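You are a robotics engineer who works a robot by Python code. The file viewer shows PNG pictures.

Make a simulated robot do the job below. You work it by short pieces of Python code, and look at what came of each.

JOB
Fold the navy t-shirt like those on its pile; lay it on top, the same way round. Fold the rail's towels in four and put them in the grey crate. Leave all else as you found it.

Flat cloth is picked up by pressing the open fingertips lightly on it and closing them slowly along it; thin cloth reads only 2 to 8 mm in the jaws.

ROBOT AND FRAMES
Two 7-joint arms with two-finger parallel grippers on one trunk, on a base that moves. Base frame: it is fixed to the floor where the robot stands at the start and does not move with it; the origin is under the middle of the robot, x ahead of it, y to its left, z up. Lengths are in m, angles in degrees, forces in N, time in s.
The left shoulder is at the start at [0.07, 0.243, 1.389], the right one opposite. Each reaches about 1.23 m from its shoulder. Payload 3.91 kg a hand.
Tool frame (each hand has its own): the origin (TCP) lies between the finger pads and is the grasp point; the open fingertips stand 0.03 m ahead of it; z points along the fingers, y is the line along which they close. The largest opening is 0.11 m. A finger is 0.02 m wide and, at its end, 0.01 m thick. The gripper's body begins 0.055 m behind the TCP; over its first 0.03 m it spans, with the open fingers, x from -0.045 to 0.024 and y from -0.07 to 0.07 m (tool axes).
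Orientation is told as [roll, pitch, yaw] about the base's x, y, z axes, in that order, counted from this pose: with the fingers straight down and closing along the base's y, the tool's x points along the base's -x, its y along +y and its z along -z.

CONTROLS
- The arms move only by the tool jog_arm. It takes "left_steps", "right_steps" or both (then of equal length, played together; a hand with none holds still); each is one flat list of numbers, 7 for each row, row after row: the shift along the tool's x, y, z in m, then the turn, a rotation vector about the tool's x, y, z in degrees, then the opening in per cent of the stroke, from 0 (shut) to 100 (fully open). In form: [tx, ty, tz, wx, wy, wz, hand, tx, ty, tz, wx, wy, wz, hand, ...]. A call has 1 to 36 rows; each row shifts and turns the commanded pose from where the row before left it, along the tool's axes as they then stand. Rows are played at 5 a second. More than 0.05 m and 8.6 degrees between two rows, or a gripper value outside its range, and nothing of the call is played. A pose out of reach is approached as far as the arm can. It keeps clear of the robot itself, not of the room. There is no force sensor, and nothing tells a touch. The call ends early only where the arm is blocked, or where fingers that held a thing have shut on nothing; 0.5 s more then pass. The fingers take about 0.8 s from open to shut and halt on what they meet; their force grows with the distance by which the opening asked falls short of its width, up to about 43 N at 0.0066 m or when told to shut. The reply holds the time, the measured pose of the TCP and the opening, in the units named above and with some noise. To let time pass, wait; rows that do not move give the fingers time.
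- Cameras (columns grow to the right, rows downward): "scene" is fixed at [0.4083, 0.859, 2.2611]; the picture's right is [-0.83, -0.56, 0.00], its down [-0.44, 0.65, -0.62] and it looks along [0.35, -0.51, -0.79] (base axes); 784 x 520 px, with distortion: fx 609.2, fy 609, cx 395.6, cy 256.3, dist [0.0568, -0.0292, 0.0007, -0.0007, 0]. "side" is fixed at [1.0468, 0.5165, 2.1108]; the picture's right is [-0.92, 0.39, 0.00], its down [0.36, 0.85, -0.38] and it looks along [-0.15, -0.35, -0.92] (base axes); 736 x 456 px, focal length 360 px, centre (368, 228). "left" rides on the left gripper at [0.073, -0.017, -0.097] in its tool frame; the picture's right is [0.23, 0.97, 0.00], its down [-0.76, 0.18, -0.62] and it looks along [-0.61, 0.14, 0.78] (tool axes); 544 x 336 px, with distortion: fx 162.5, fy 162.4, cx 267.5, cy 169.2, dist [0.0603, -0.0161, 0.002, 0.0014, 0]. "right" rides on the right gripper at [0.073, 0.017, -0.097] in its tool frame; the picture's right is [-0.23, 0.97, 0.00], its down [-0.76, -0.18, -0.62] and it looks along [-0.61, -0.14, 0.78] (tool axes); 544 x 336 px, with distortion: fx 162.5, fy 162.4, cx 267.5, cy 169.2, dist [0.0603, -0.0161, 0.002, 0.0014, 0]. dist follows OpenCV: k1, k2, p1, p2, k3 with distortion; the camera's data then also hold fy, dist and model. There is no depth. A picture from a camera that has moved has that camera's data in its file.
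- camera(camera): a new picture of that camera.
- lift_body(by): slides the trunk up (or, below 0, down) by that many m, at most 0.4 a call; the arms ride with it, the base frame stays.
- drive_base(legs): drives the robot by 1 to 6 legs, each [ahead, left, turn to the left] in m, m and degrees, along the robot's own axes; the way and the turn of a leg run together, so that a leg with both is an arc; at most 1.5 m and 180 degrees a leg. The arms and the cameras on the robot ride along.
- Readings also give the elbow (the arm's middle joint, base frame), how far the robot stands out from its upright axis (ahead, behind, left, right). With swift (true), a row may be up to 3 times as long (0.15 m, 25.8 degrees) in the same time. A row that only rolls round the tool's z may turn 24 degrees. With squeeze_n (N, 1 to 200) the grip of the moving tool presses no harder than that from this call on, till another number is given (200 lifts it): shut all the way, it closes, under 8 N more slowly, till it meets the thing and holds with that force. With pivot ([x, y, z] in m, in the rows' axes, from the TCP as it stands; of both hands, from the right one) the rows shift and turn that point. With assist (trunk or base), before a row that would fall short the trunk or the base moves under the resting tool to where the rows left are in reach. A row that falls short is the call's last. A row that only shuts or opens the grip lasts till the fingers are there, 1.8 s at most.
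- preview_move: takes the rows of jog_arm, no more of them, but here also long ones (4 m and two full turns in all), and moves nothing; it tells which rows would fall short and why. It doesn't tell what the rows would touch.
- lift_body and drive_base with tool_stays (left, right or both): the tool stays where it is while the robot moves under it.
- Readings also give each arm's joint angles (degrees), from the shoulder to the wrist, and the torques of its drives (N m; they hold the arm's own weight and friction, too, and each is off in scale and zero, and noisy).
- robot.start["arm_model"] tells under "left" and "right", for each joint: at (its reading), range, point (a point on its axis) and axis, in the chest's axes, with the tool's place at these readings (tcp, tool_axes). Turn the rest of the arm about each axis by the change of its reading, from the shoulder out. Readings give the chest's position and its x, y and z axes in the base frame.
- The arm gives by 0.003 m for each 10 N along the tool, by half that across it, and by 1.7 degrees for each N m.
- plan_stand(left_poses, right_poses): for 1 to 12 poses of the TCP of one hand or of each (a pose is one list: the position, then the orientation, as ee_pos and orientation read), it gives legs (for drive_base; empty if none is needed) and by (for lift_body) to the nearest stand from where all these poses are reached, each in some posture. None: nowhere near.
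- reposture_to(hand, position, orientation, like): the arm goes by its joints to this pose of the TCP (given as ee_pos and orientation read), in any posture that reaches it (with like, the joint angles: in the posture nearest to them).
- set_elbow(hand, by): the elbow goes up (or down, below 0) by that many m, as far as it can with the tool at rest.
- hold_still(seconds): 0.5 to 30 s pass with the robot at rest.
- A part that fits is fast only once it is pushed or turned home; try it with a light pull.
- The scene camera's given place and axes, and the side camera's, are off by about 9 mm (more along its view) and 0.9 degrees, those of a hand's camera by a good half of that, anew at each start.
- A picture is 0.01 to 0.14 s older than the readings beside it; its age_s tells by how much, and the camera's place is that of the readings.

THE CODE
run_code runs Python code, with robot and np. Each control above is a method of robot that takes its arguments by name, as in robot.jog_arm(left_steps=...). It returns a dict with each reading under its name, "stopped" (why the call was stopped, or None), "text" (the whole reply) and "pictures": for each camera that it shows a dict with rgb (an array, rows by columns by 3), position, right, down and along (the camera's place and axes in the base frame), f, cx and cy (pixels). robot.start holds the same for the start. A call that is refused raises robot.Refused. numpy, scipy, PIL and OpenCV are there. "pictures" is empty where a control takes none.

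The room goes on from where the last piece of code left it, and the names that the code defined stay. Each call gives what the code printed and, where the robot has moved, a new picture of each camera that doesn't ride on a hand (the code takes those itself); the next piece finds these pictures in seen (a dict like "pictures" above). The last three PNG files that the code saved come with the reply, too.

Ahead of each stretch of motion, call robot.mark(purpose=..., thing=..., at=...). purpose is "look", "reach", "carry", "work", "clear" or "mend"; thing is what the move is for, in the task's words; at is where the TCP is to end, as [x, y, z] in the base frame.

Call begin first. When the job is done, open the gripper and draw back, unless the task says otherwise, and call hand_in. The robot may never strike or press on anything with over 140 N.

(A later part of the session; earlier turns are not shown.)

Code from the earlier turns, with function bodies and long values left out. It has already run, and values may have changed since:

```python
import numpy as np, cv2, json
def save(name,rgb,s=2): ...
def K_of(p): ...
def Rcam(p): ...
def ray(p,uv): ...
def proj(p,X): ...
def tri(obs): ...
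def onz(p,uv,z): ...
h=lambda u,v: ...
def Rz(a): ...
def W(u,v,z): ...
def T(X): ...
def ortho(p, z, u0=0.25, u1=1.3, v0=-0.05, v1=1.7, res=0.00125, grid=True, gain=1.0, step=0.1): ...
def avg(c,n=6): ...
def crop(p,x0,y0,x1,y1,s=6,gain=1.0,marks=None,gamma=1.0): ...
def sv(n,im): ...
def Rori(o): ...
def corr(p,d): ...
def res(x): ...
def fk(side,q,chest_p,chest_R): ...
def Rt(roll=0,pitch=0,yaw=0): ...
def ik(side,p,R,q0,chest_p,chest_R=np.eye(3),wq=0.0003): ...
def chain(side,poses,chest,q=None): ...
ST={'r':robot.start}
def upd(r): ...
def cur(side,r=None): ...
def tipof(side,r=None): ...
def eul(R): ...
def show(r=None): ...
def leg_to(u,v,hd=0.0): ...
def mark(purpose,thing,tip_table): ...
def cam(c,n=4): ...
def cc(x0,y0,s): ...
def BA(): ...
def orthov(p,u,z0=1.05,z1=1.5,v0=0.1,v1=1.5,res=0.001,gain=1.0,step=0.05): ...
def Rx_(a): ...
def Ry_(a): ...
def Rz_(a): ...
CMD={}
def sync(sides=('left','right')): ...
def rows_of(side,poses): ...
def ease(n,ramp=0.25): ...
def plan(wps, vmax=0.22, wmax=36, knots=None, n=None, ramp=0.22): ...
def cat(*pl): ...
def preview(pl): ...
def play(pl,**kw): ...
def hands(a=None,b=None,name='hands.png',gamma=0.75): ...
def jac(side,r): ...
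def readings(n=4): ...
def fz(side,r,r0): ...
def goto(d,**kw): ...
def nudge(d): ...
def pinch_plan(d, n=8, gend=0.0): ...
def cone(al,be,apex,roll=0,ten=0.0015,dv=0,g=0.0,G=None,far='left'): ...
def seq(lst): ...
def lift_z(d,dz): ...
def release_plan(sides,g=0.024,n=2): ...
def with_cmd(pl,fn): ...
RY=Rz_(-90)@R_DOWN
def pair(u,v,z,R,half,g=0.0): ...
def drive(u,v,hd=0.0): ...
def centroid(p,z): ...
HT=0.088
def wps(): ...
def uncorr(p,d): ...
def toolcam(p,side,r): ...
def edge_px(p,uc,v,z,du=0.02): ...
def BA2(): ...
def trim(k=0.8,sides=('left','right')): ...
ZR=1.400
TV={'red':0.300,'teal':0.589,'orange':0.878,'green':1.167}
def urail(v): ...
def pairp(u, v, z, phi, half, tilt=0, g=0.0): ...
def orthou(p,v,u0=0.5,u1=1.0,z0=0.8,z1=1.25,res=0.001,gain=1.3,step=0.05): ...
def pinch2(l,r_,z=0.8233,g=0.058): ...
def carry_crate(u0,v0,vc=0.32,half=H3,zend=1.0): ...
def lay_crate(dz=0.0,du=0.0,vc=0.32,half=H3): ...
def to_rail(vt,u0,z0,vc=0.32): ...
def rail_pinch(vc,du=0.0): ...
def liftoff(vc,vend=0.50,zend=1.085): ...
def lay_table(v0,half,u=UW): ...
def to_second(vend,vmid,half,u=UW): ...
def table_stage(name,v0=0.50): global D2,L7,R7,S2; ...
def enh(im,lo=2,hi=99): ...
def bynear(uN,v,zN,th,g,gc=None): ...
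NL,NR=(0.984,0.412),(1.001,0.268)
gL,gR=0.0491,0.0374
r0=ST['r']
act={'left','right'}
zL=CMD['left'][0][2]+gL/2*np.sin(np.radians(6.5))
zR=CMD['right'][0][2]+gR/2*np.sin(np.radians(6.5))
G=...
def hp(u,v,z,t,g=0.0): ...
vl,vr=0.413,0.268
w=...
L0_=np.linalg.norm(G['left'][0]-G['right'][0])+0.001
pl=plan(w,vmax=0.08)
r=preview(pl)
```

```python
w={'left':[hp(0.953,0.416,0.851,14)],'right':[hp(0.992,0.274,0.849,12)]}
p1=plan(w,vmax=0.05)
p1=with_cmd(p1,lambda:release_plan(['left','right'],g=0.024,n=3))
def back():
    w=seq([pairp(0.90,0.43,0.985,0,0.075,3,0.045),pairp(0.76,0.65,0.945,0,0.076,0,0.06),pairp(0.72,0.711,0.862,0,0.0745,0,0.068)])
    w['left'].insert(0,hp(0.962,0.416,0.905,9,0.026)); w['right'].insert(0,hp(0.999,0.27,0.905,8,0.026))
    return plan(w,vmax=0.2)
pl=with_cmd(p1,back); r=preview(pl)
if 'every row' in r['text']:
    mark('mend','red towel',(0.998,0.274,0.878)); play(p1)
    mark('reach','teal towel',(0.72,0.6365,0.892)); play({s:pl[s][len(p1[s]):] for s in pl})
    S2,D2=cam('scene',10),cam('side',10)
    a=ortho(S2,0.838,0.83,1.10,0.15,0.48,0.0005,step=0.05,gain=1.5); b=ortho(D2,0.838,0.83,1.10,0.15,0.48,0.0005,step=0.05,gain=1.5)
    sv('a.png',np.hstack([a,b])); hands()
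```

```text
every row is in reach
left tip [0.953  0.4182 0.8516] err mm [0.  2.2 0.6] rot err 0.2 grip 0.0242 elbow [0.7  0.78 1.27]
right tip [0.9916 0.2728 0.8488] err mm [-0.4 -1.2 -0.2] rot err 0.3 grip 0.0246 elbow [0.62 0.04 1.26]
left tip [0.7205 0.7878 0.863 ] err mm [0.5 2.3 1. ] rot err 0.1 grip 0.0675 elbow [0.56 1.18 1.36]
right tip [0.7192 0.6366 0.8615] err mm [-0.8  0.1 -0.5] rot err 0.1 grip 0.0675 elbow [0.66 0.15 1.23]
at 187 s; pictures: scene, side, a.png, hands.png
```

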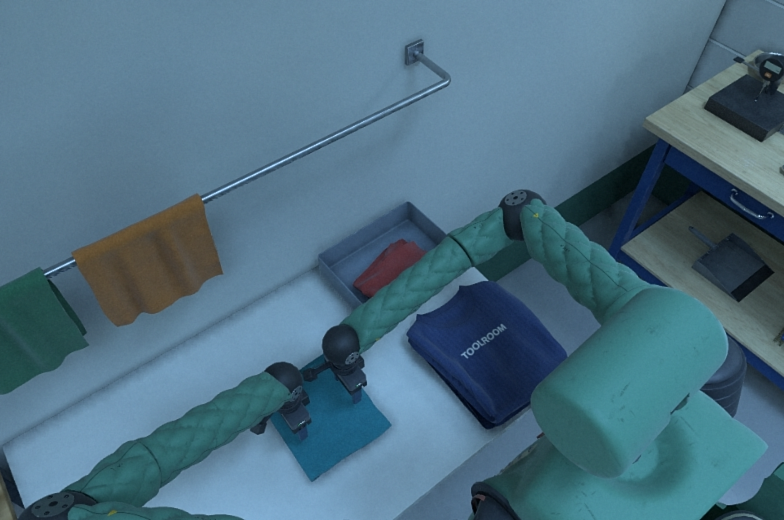

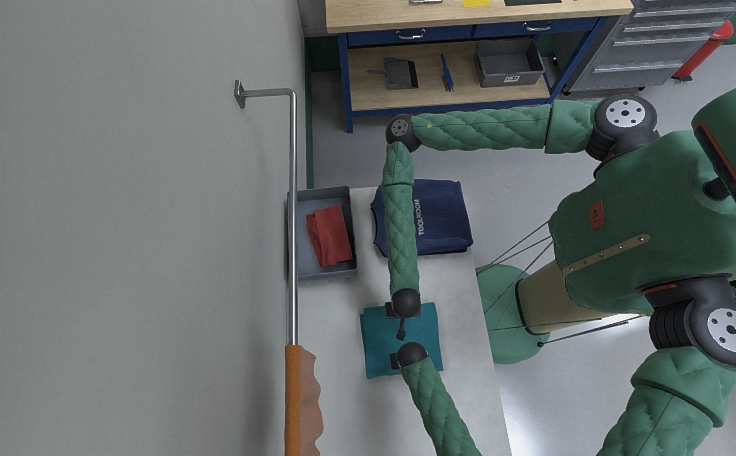

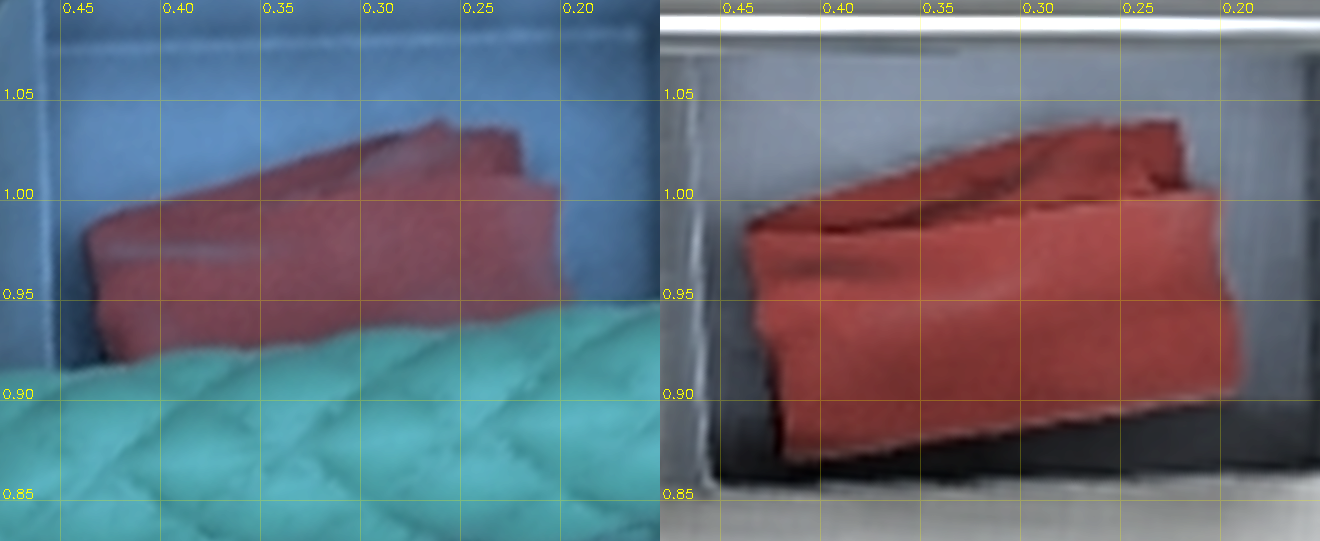

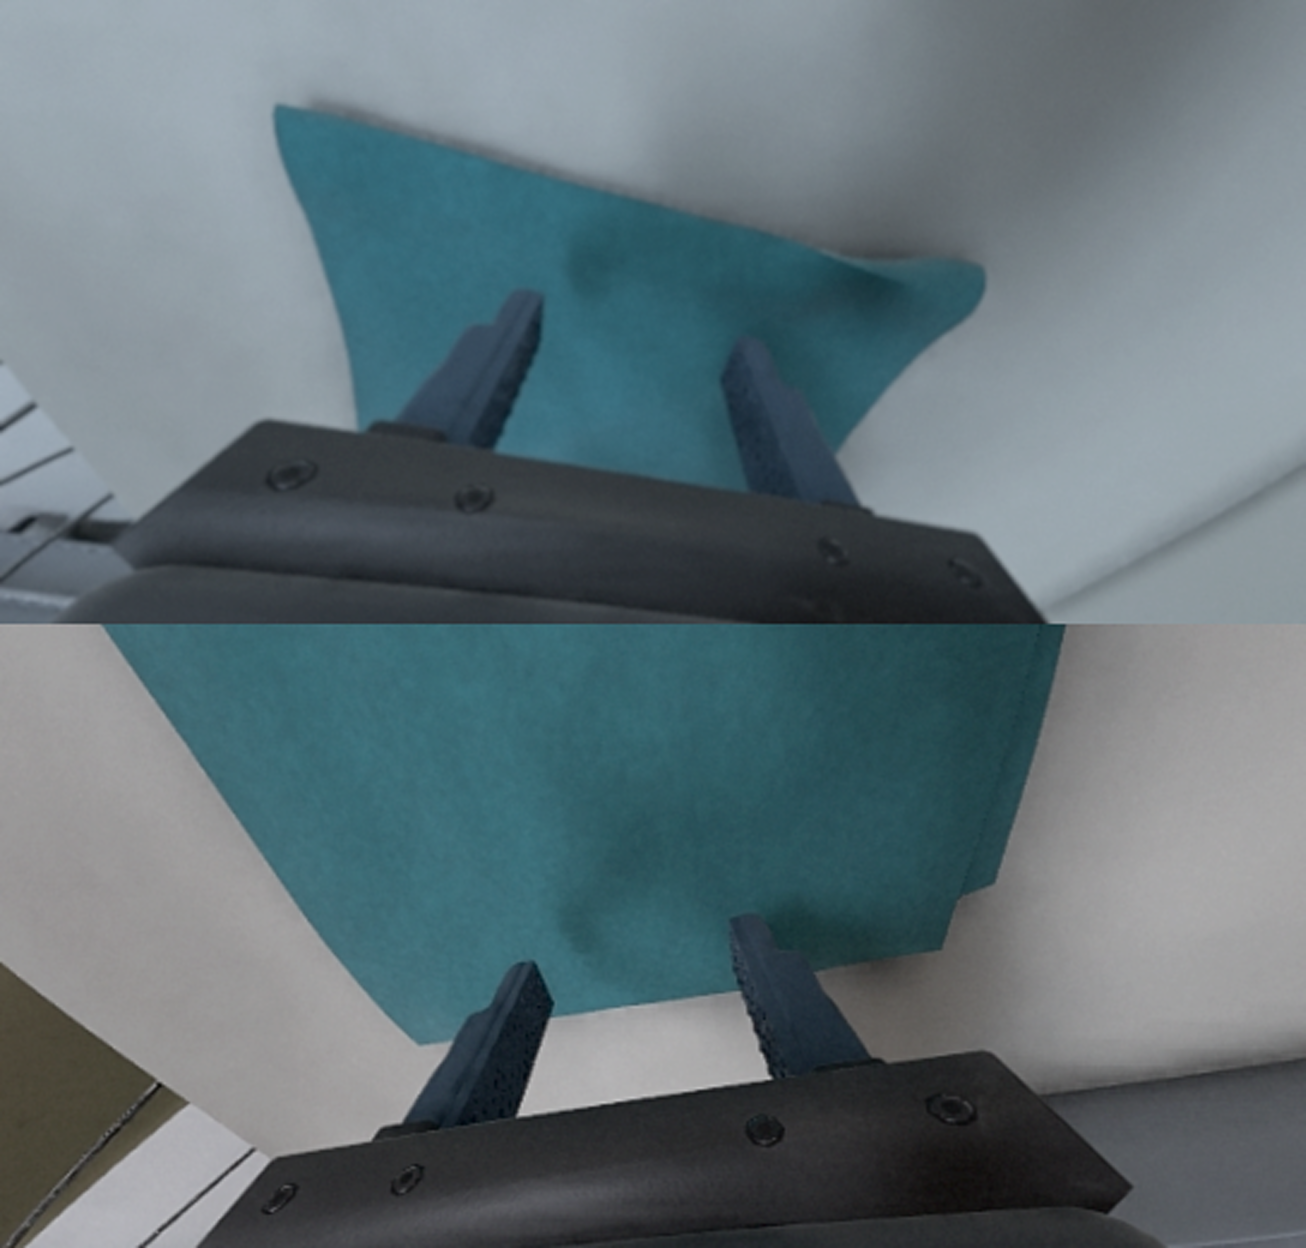

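```python
trim(0.6)
def pinch2(l,r_,z=0.8240,g=0.068):
    p1=plan({'left':[((l[0],l[1],z+0.012),RY,g),((l[0],l[1],z),RY,g)],'right':[((r_[0],r_[1],z+0.012),RY,g),((r_[0],r_[1],z),RY,g)]},vmax=0.06)
    p1=cat(p1,{s:[p1[s][-1]] for s in p1})
    return with_cmd(p1,lambda:pinch_plan({'left':(0,0,0),'right':(0,0,0)},n=9))
pl=pinch2((0.7158,0.782),(0.717,0.633)); r=preview(pl)
if 'every row' in r['text']:
    mark('work','teal towel',(0.717,0.633,0.854))
    r0=ST['r']; r=play(pl); print([fz(s,r,r0) for s in ('left','right')]); hands()
    S2,D2=cam('scene'),cam('side')
    sv('a.png',np.hstack([ortho(p,0.828,0.55,0.90,0.54,0.87,0.0007,step=0.05,gain=1.3) for p in (S2,D2)]))
```

```text
every row is in reach
left tip [0.7161 0.7823 0.8265] err mm [0.3 0.3 2.5] rot err 0.4 grip 0.0097 elbow [0.56 1.17 1.33]
right tip [0.7179 0.6336 0.8276] err mm [0.9 0.6 3.6] rot err 0.4 grip 0.0086 elbow [0.66 0.16 1.21]
[8.2289687615832, 6.872106906138511]
at 192 s; pictures: scene, side, hands.png, a.png
```

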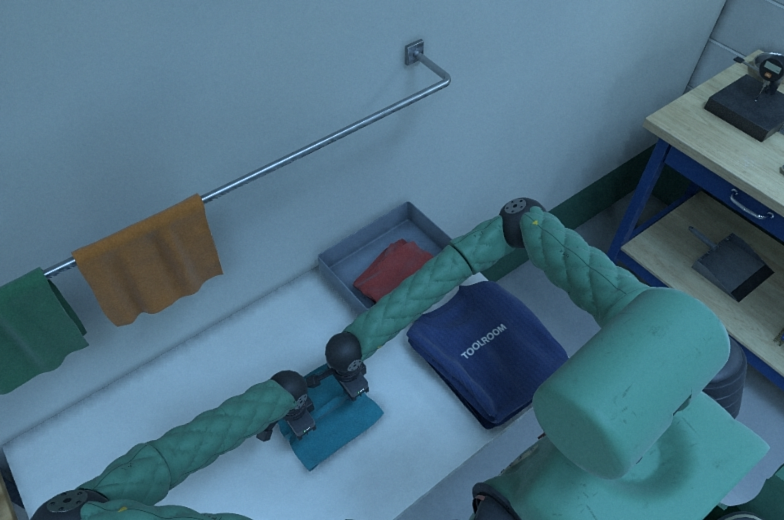

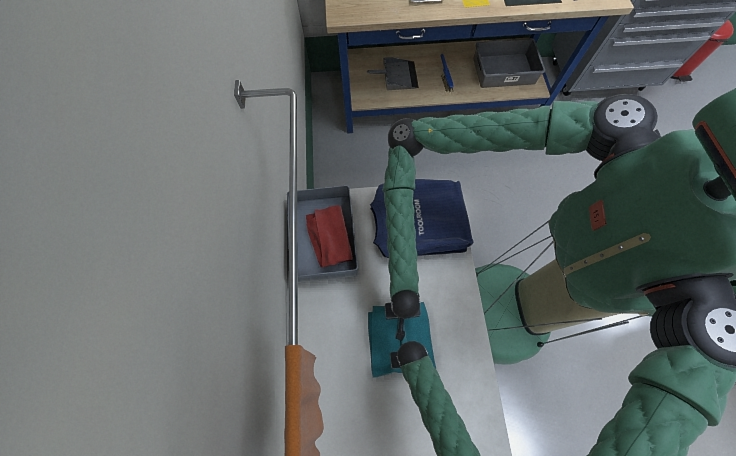

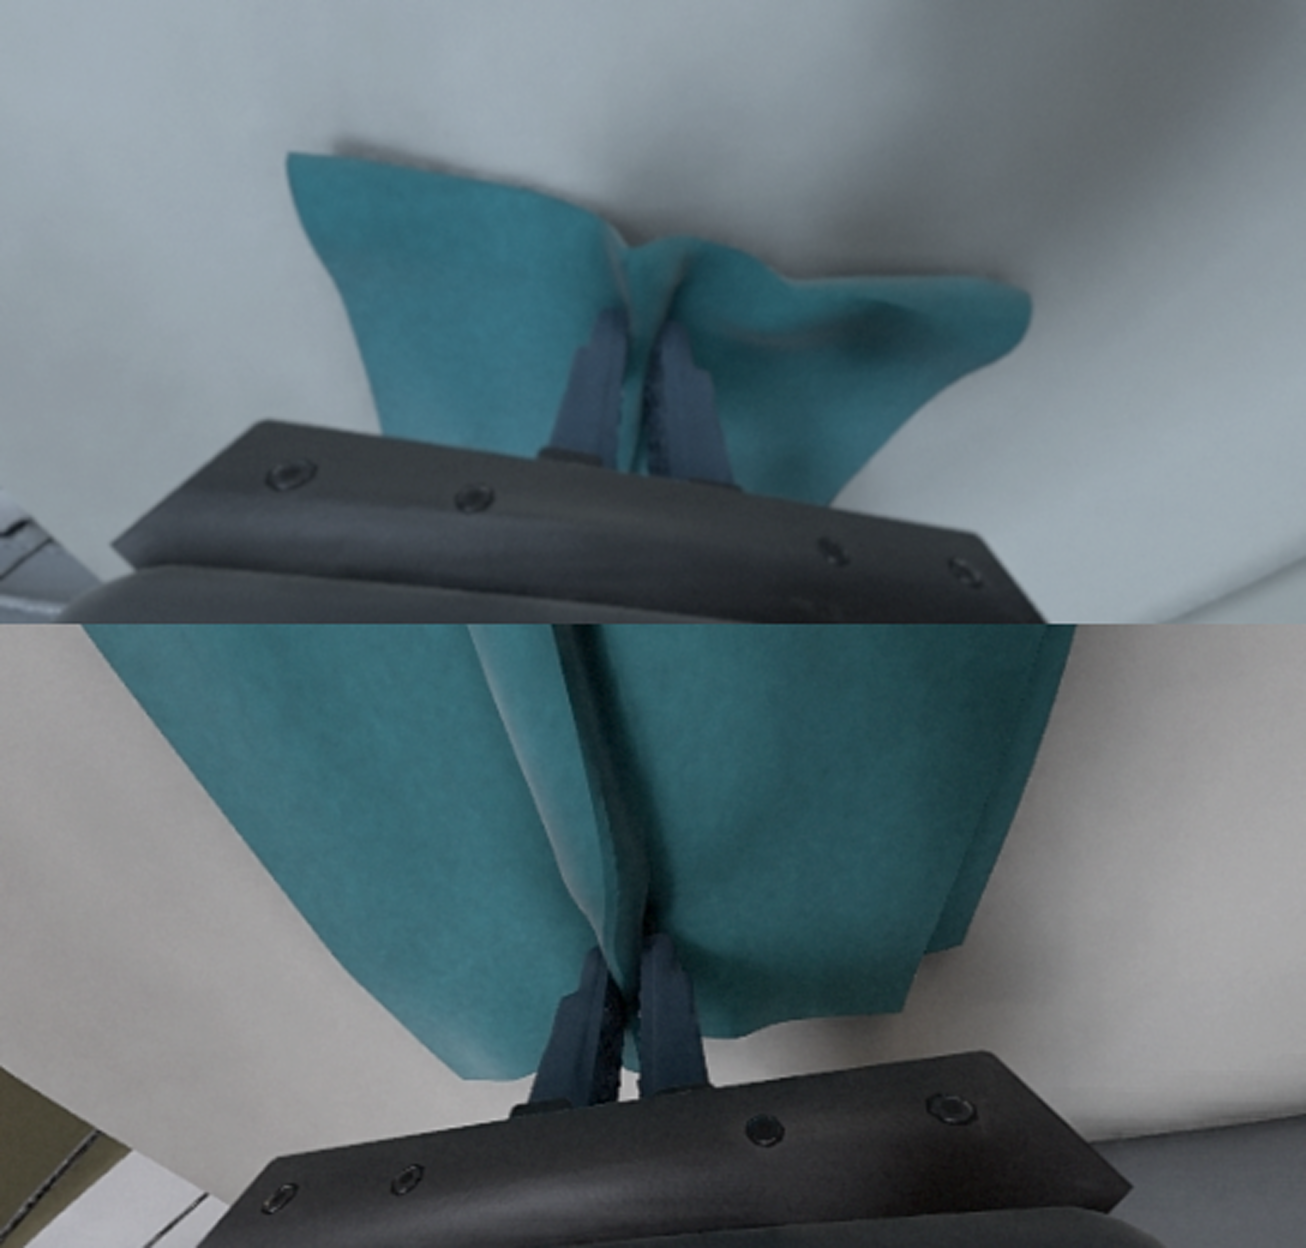

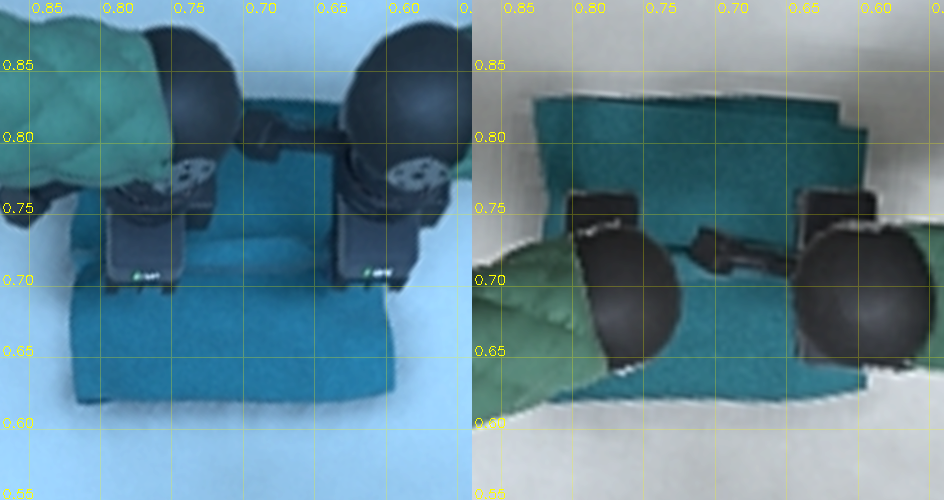

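```python
def carry_rim(u0,v0,half,vc=0.31):
    return [pairp(u,v,z,0,half,t) for u,v,z,t in [(u0,v0,0.87,0),(u0+0.005,v0-0.02,0.975,0),(0.76,(v0+vc)/2,1.035,0),(0.80,vc+0.02,1.03,0),(0.825,vc,1.012,0)]]
H3=0.0755
pl=plan(seq(carry_rim(0.7164,0.7075,H3)),vmax=0.2); r=preview(pl)
if 'every row' in r['text']:
    mark('carry','teal towel',(0.825,0.31-H3,1.042))
    play(pl); L7,R7=cam('left'),cam('right'); hands(L7,R7)
    S2,D2=cam('scene'),cam('side')
    sv('a.png',np.hstack([crop(S2,320,170,510,360,4,1.3,gamma=0.7),crop(D2,280,130,440,320,4,1.2,gamma=0.7)]))
```

```text
every row is in reach
left tip [0.8248 0.3831 1.0121] err mm [-0.2 -2.4  0.1] rot err 0.2 grip 0.0094 elbow [0.71 0.85 1.4 ]
right tip [0.8244 0.2315 1.0118] err mm [-0.6 -3.  -0.2] rot err 0.4 grip 0.0086 elbow [ 0.48 -0.13  1.35]
at 197 s; pictures: scene, side, hands.png, a.png
```

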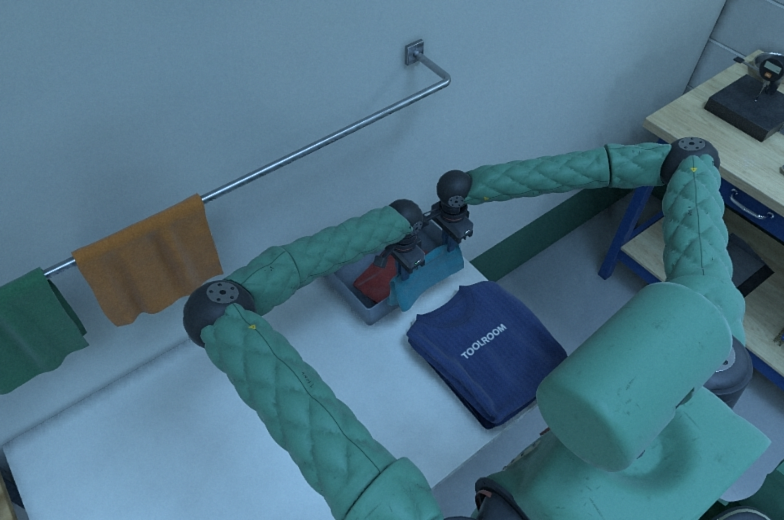

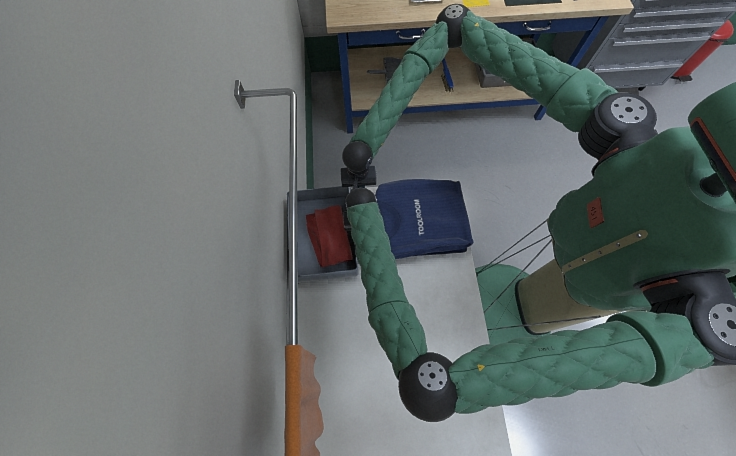

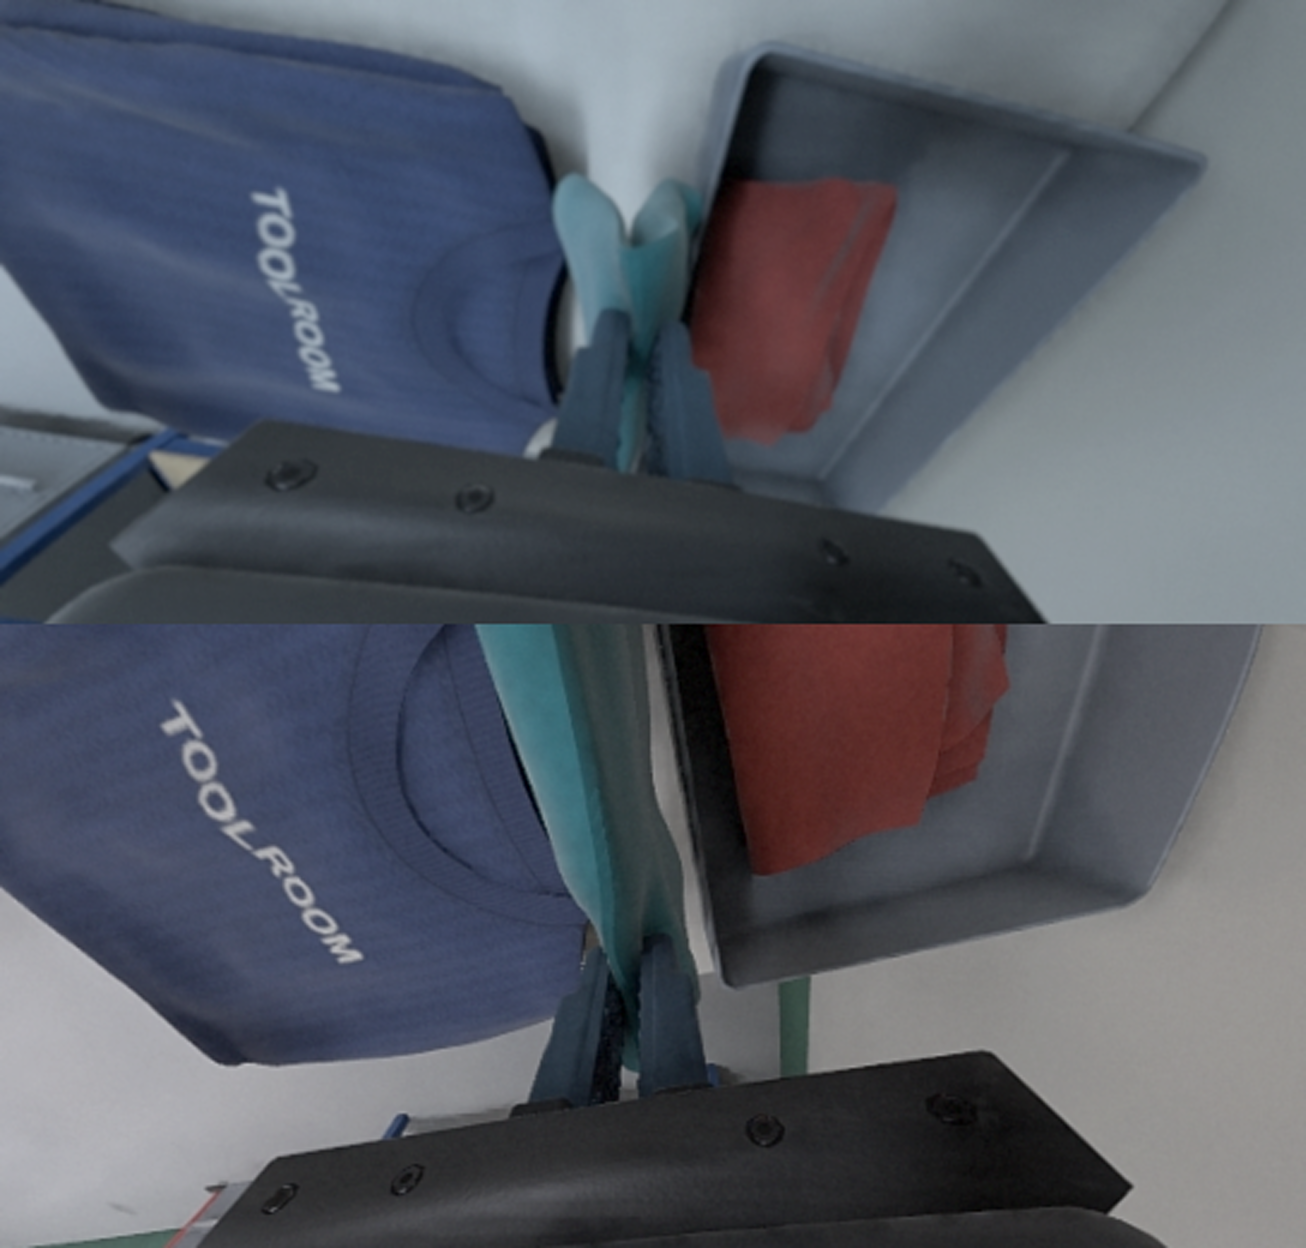

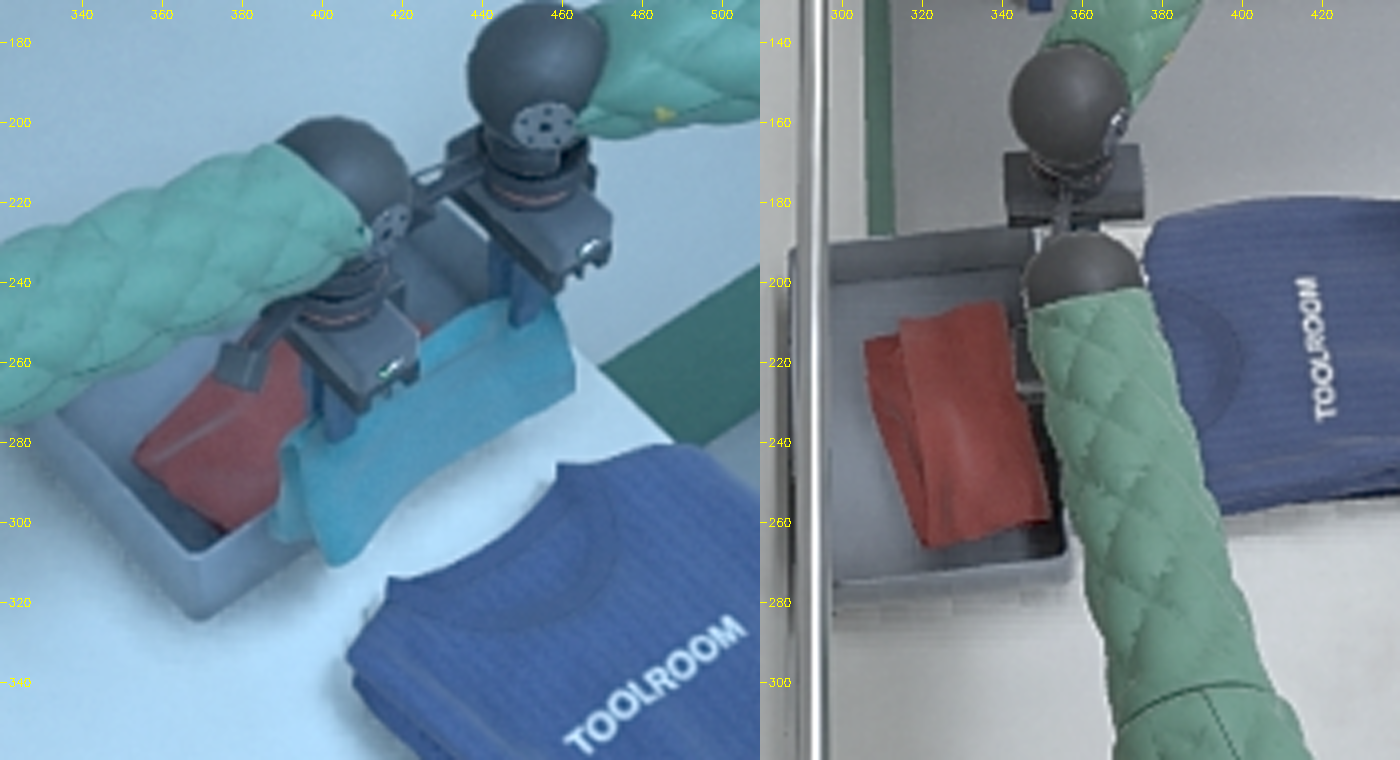

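```python
def comb(zf,uf=0.997,vc=0.312,half=H3):
    return [pairp(u,vc,z,0,half,t) for u,z,t in [(0.824,0.985,0),(0.86,0.962,4),(0.91,0.935,8),(0.955,max(0.90,zf+0.018),11),(uf,zf,13)]]
pl=plan(seq(comb(0.868)),vmax=0.11); r=preview(pl)
if 'every row' in r['text']:
    mark('carry','teal towel',(1.004,0.312-H3,0.897))
    play(pl); L7,R7=cam('left'),cam('right'); hands(L7,R7,gamma=0.65)
    S2,D2=cam('scene'),cam('side')
    sv('b.png',np.hstack([crop(S2,310,180,470,330,5,1.3,gamma=0.7),crop(D2,270,160,380,310,5,1.2,gamma=0.7)]))
```

```text
every row is in reach
left tip [0.9972 0.3862 0.8682] err mm [ 0.2 -1.3  0.2] rot err 0.2 grip 0.0094 elbow [0.7  0.72 1.26]
right tip [0.9966 0.2349 0.8681] err mm [-0.4 -1.6  0.1] rot err 0.4 grip 0.0086 elbow [0.62 0.02 1.27]
at 200 s; pictures: scene, side, hands.png, b.png
```

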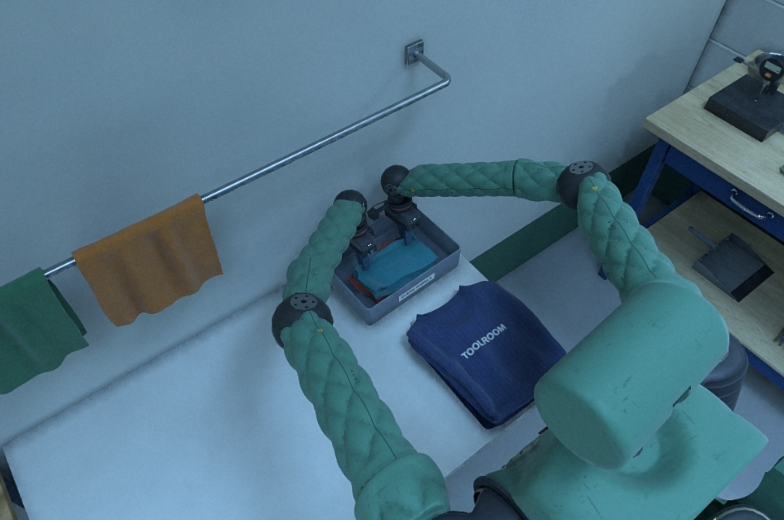

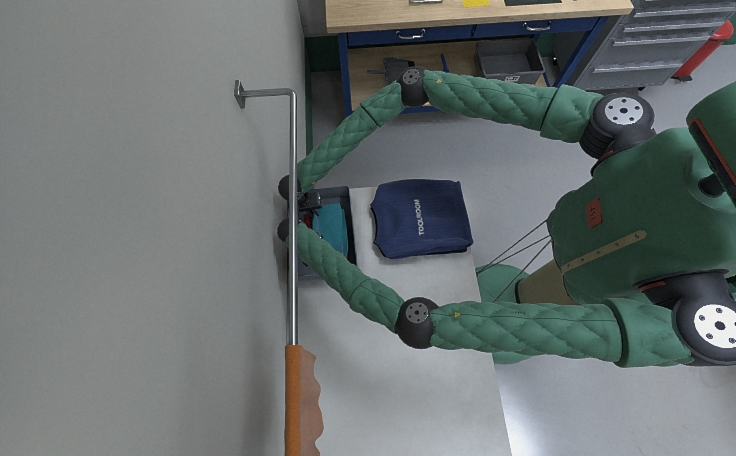

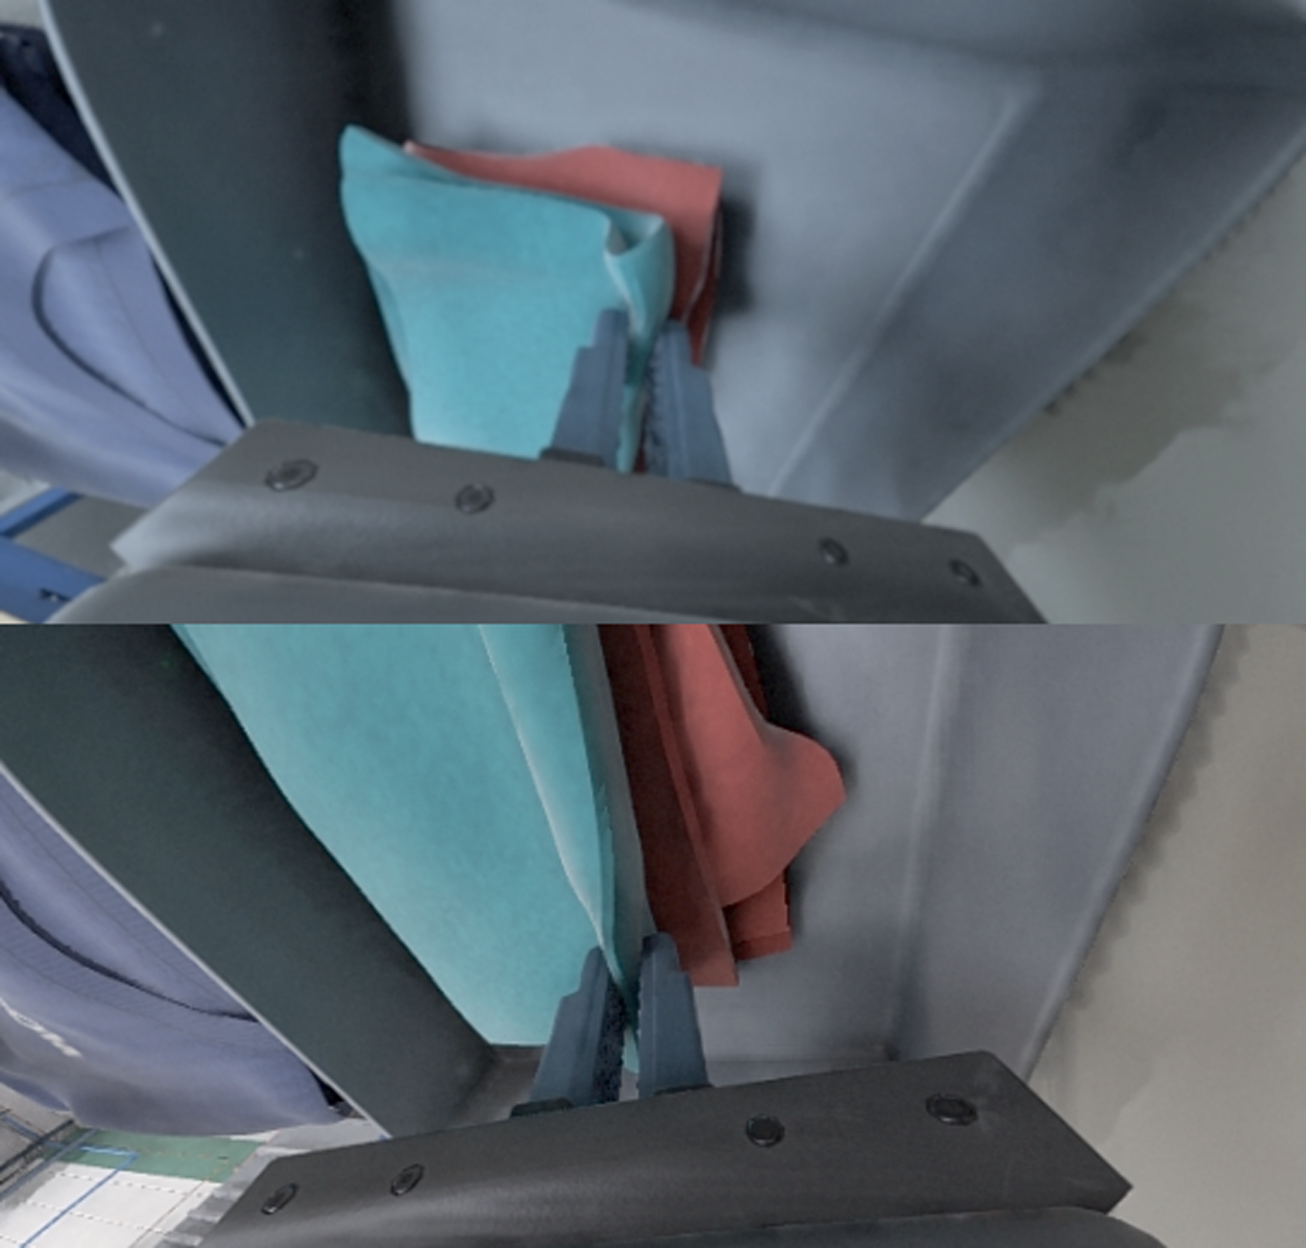

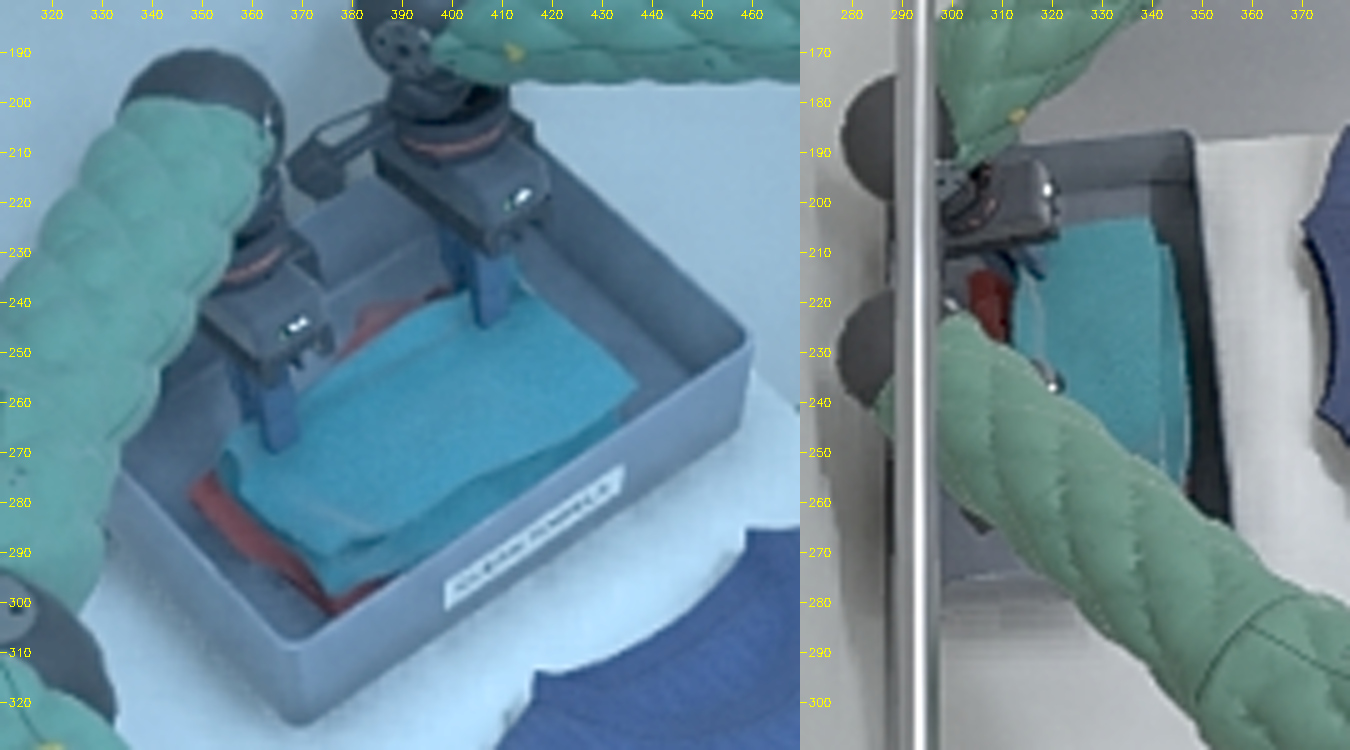

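```python
def to_rail(vt,u0,z0,vc=0.312):
    return plan(seq([pairp(u0+0.006,vc,z0+0.05,0,H3,8,0.03),pairp(0.92,vc+0.07,z0+0.15,0,0.08,0,0.036),pairp(0.825,vc+0.62*(vt-vc),1.28,0,0.085,0,0.046),pairp(0.885,vt-0.03,1.465,0,HT,0,0.046),pairp(urail(vt),vt,1.455,0,HT,0,0.046)]),vmax=0.22)
vc=TV['orange']
pl=with_cmd(release_plan(['left','right'],g=0.028,n=3),lambda:to_rail(vc,0.997,0.868)); print(len(pl['left'])); r=preview(pl)
print(np.array([t for t,R,g in pl['left'][3::2]]))
if 'every row' in r['text']:
    mark('reach','orange towel',(urail(vc),vc-HT,1.485))
    play(pl); L7,R7=cam('left'),cam('right'); hands(L7,R7)
    S2,D2=cam('scene',8),cam('side',8)
    sv('a.png',np.hstack([ortho(p,0.85,0.83,1.12,0.13,0.49,0.0005,step=0.05,gain=1.4) for p in (S2,D2)]))
    sv('b.png',np.vstack([ortho(p,1.404,0.94,1.01,vc-0.18,vc+0.22,0.0004,step=0.02,gain=1.3) for p in (L7,R7)]))
```

```text
32
every row is in reach
[[0.999  0.3875 0.8766]
 [1.0029 0.3875 0.9116]
 [0.9836 0.4018 0.9568]
 [0.9281 0.4513 1.0066]
 [0.8978 0.5007 1.0595]
 [0.8711 0.5566 1.1121]
 [0.8485 0.6169 1.1645]
 [0.8324 0.6783 1.2172]
 [0.8252 0.738  1.2706]
 [0.8292 0.7982 1.3335]
 [0.8444 0.8614 1.4052]
 [0.8689 0.9153 1.4564]
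 [0.9038 0.947  1.4647]
 [0.9533 0.9611 1.4603]
 [0.9792 0.966  1.455 ]]
left tip [0.9789 0.9669 1.4542] err mm [-0.3  0.9 -0.8] rot err 0.1 grip 0.0445 elbow [0.52 1.17 1.57]
right tip [0.9797 0.7904 1.4544] err mm [ 0.5  0.4 -0.6] rot err 0.2 grip 0.0464 elbow [0.68 0.39 1.56]
at 208 s; pictures: scene, side, hands.png, a.png, b.png
```

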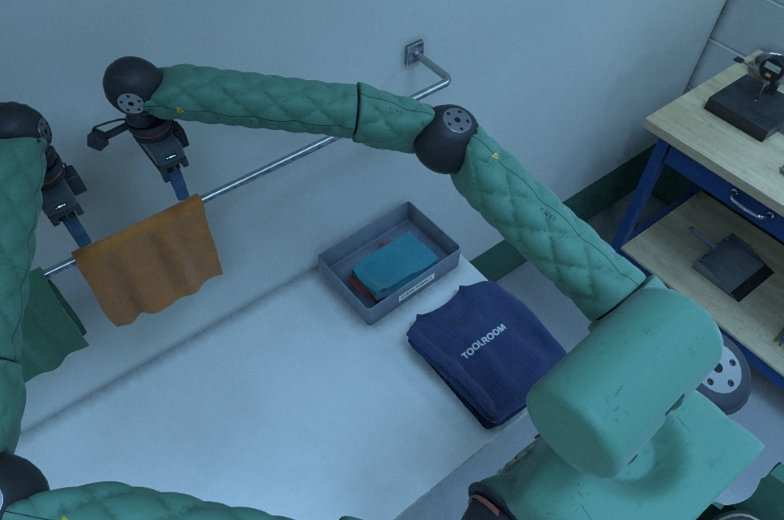

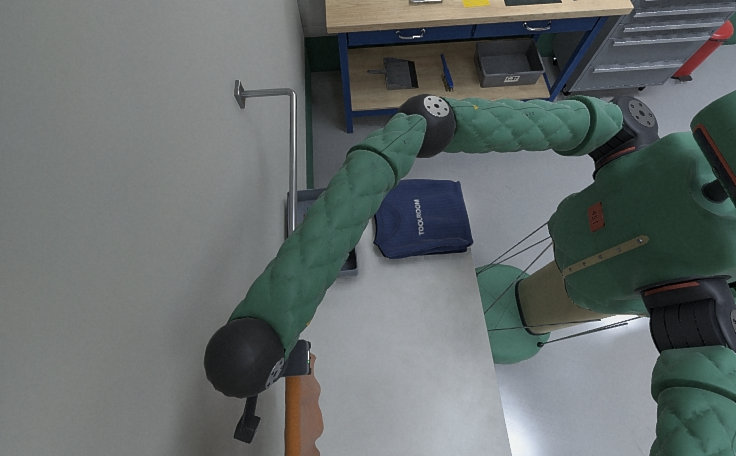

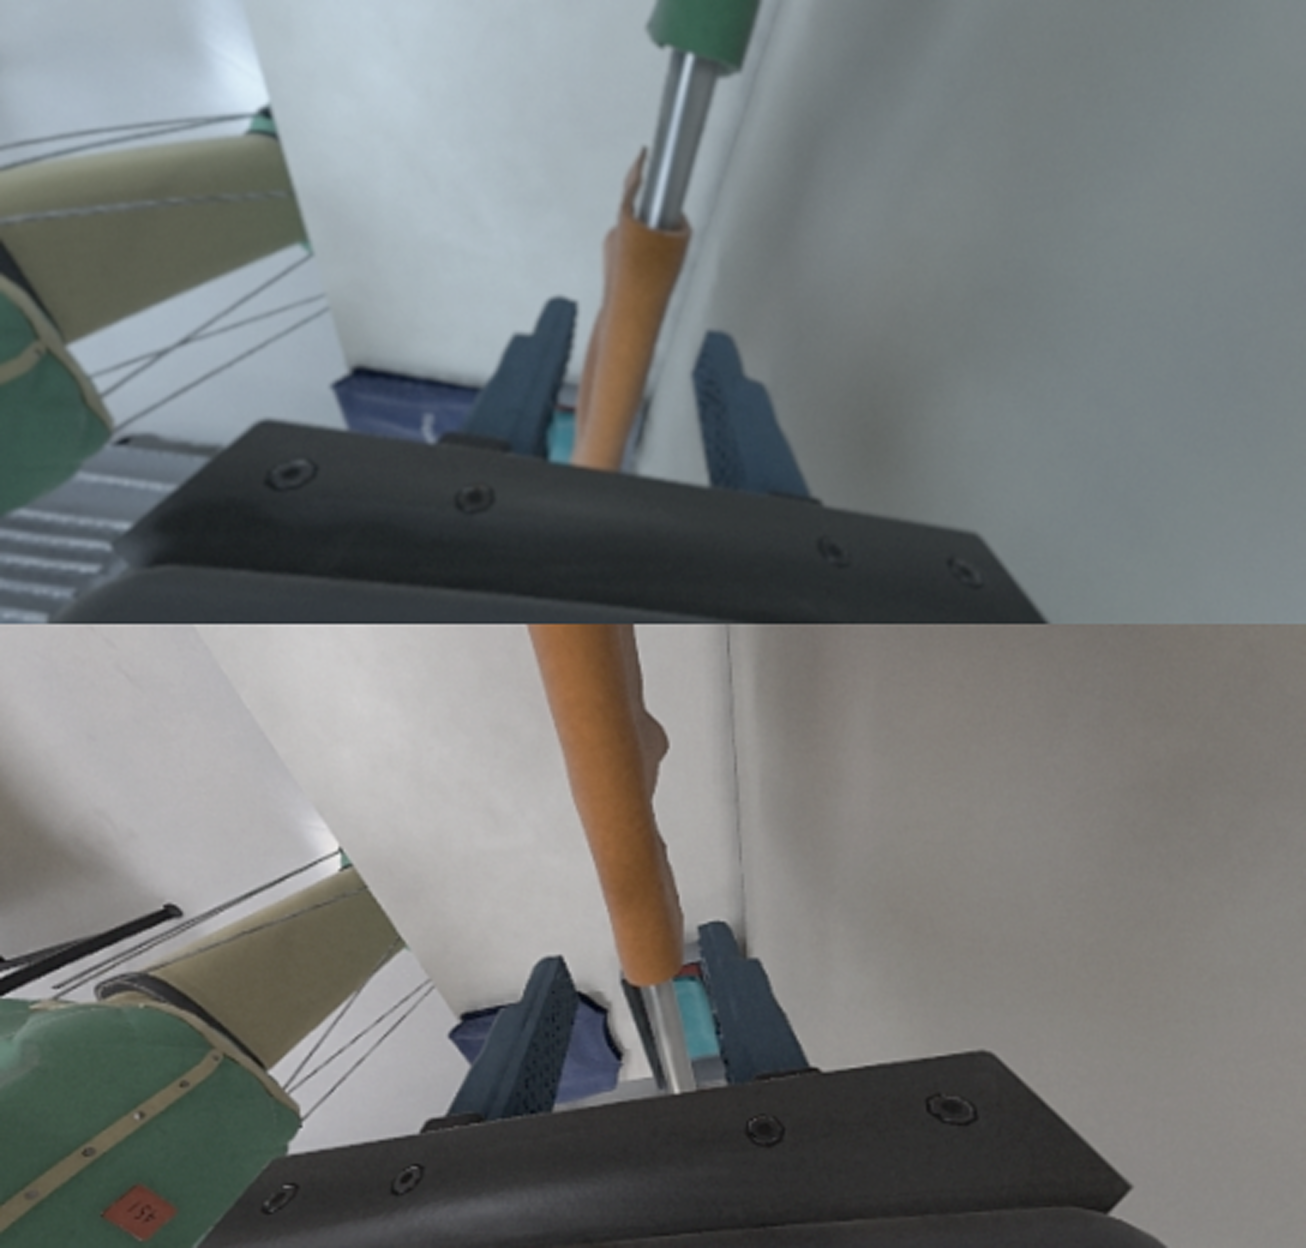

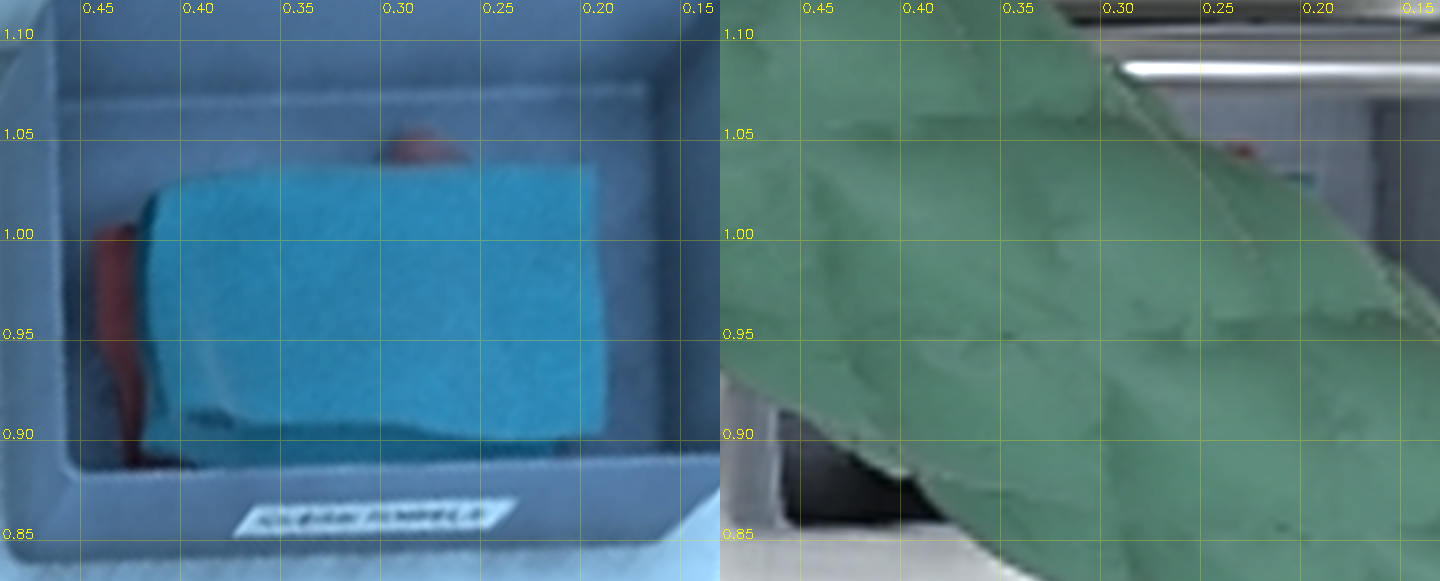

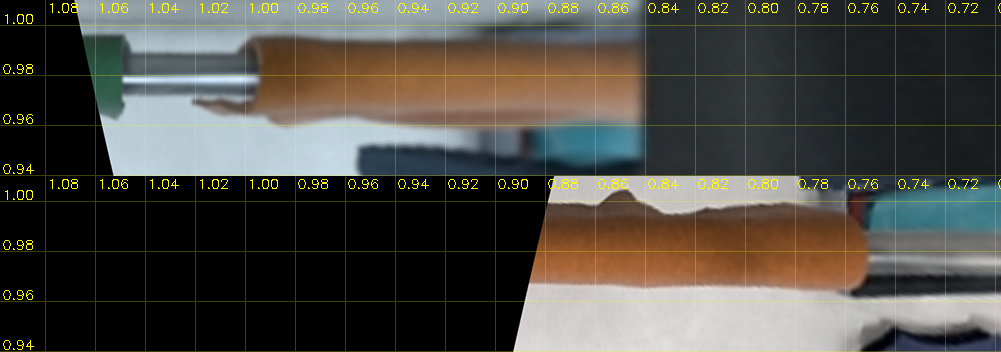

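```python
show()
```

```text
left tip [0.9789 0.9669 1.4542] eul [  0.1   0.  -90.1] grip 0.0445 q [118.7, 48.1, -102.8, 78.4, 106.2, -101.9, -59.9] tq [48.13, -13.37, 17.59, -5.59, 0.18, -0.03, -0.03] elbow [0.52 1.17 1.57]
right tip [0.9797 0.7904 1.4544] eul [ -0.2   0.  -90.1] grip 0.0464 q [108.7, -4.3, -85.9, 52.7, -76.8, 102.7, -31.1] tq [54.37, 1.53, 16.23, -4.5, -0.3, -0.12, 0.53] elbow [0.68 0.39 1.56]
t 208.1 base [0.1021 0.5579] -0.3000000000000007 chest [0.1201 0.562  1.3884]
at 208 s; pictures: none, as the robot has not moved
```

```python
vc=TV['orange']
trim()
pl=rail_pinch(vc,0.001)
r=preview(pl)
if 'every row' in r['text']:
    mark('reach','orange towel',(urail(vc),vc,ZR))
    play(pl,squeeze_n=12)
    L,R=cam('left'),cam('right'); hands(L,R)
```

```text
every row is in reach
left tip [0.9807 0.9657 1.4139] err mm [ 0.5 -0.3  1.4] rot err 0.3 grip 0.009 elbow [0.52 1.18 1.55]
right tip [0.9804 0.7902 1.4136] err mm [0.2 0.2 1.1] rot err 0.2 grip 0.0094 elbow [0.69 0.38 1.54]
at 215 s; pictures: scene, side, hands.png
```

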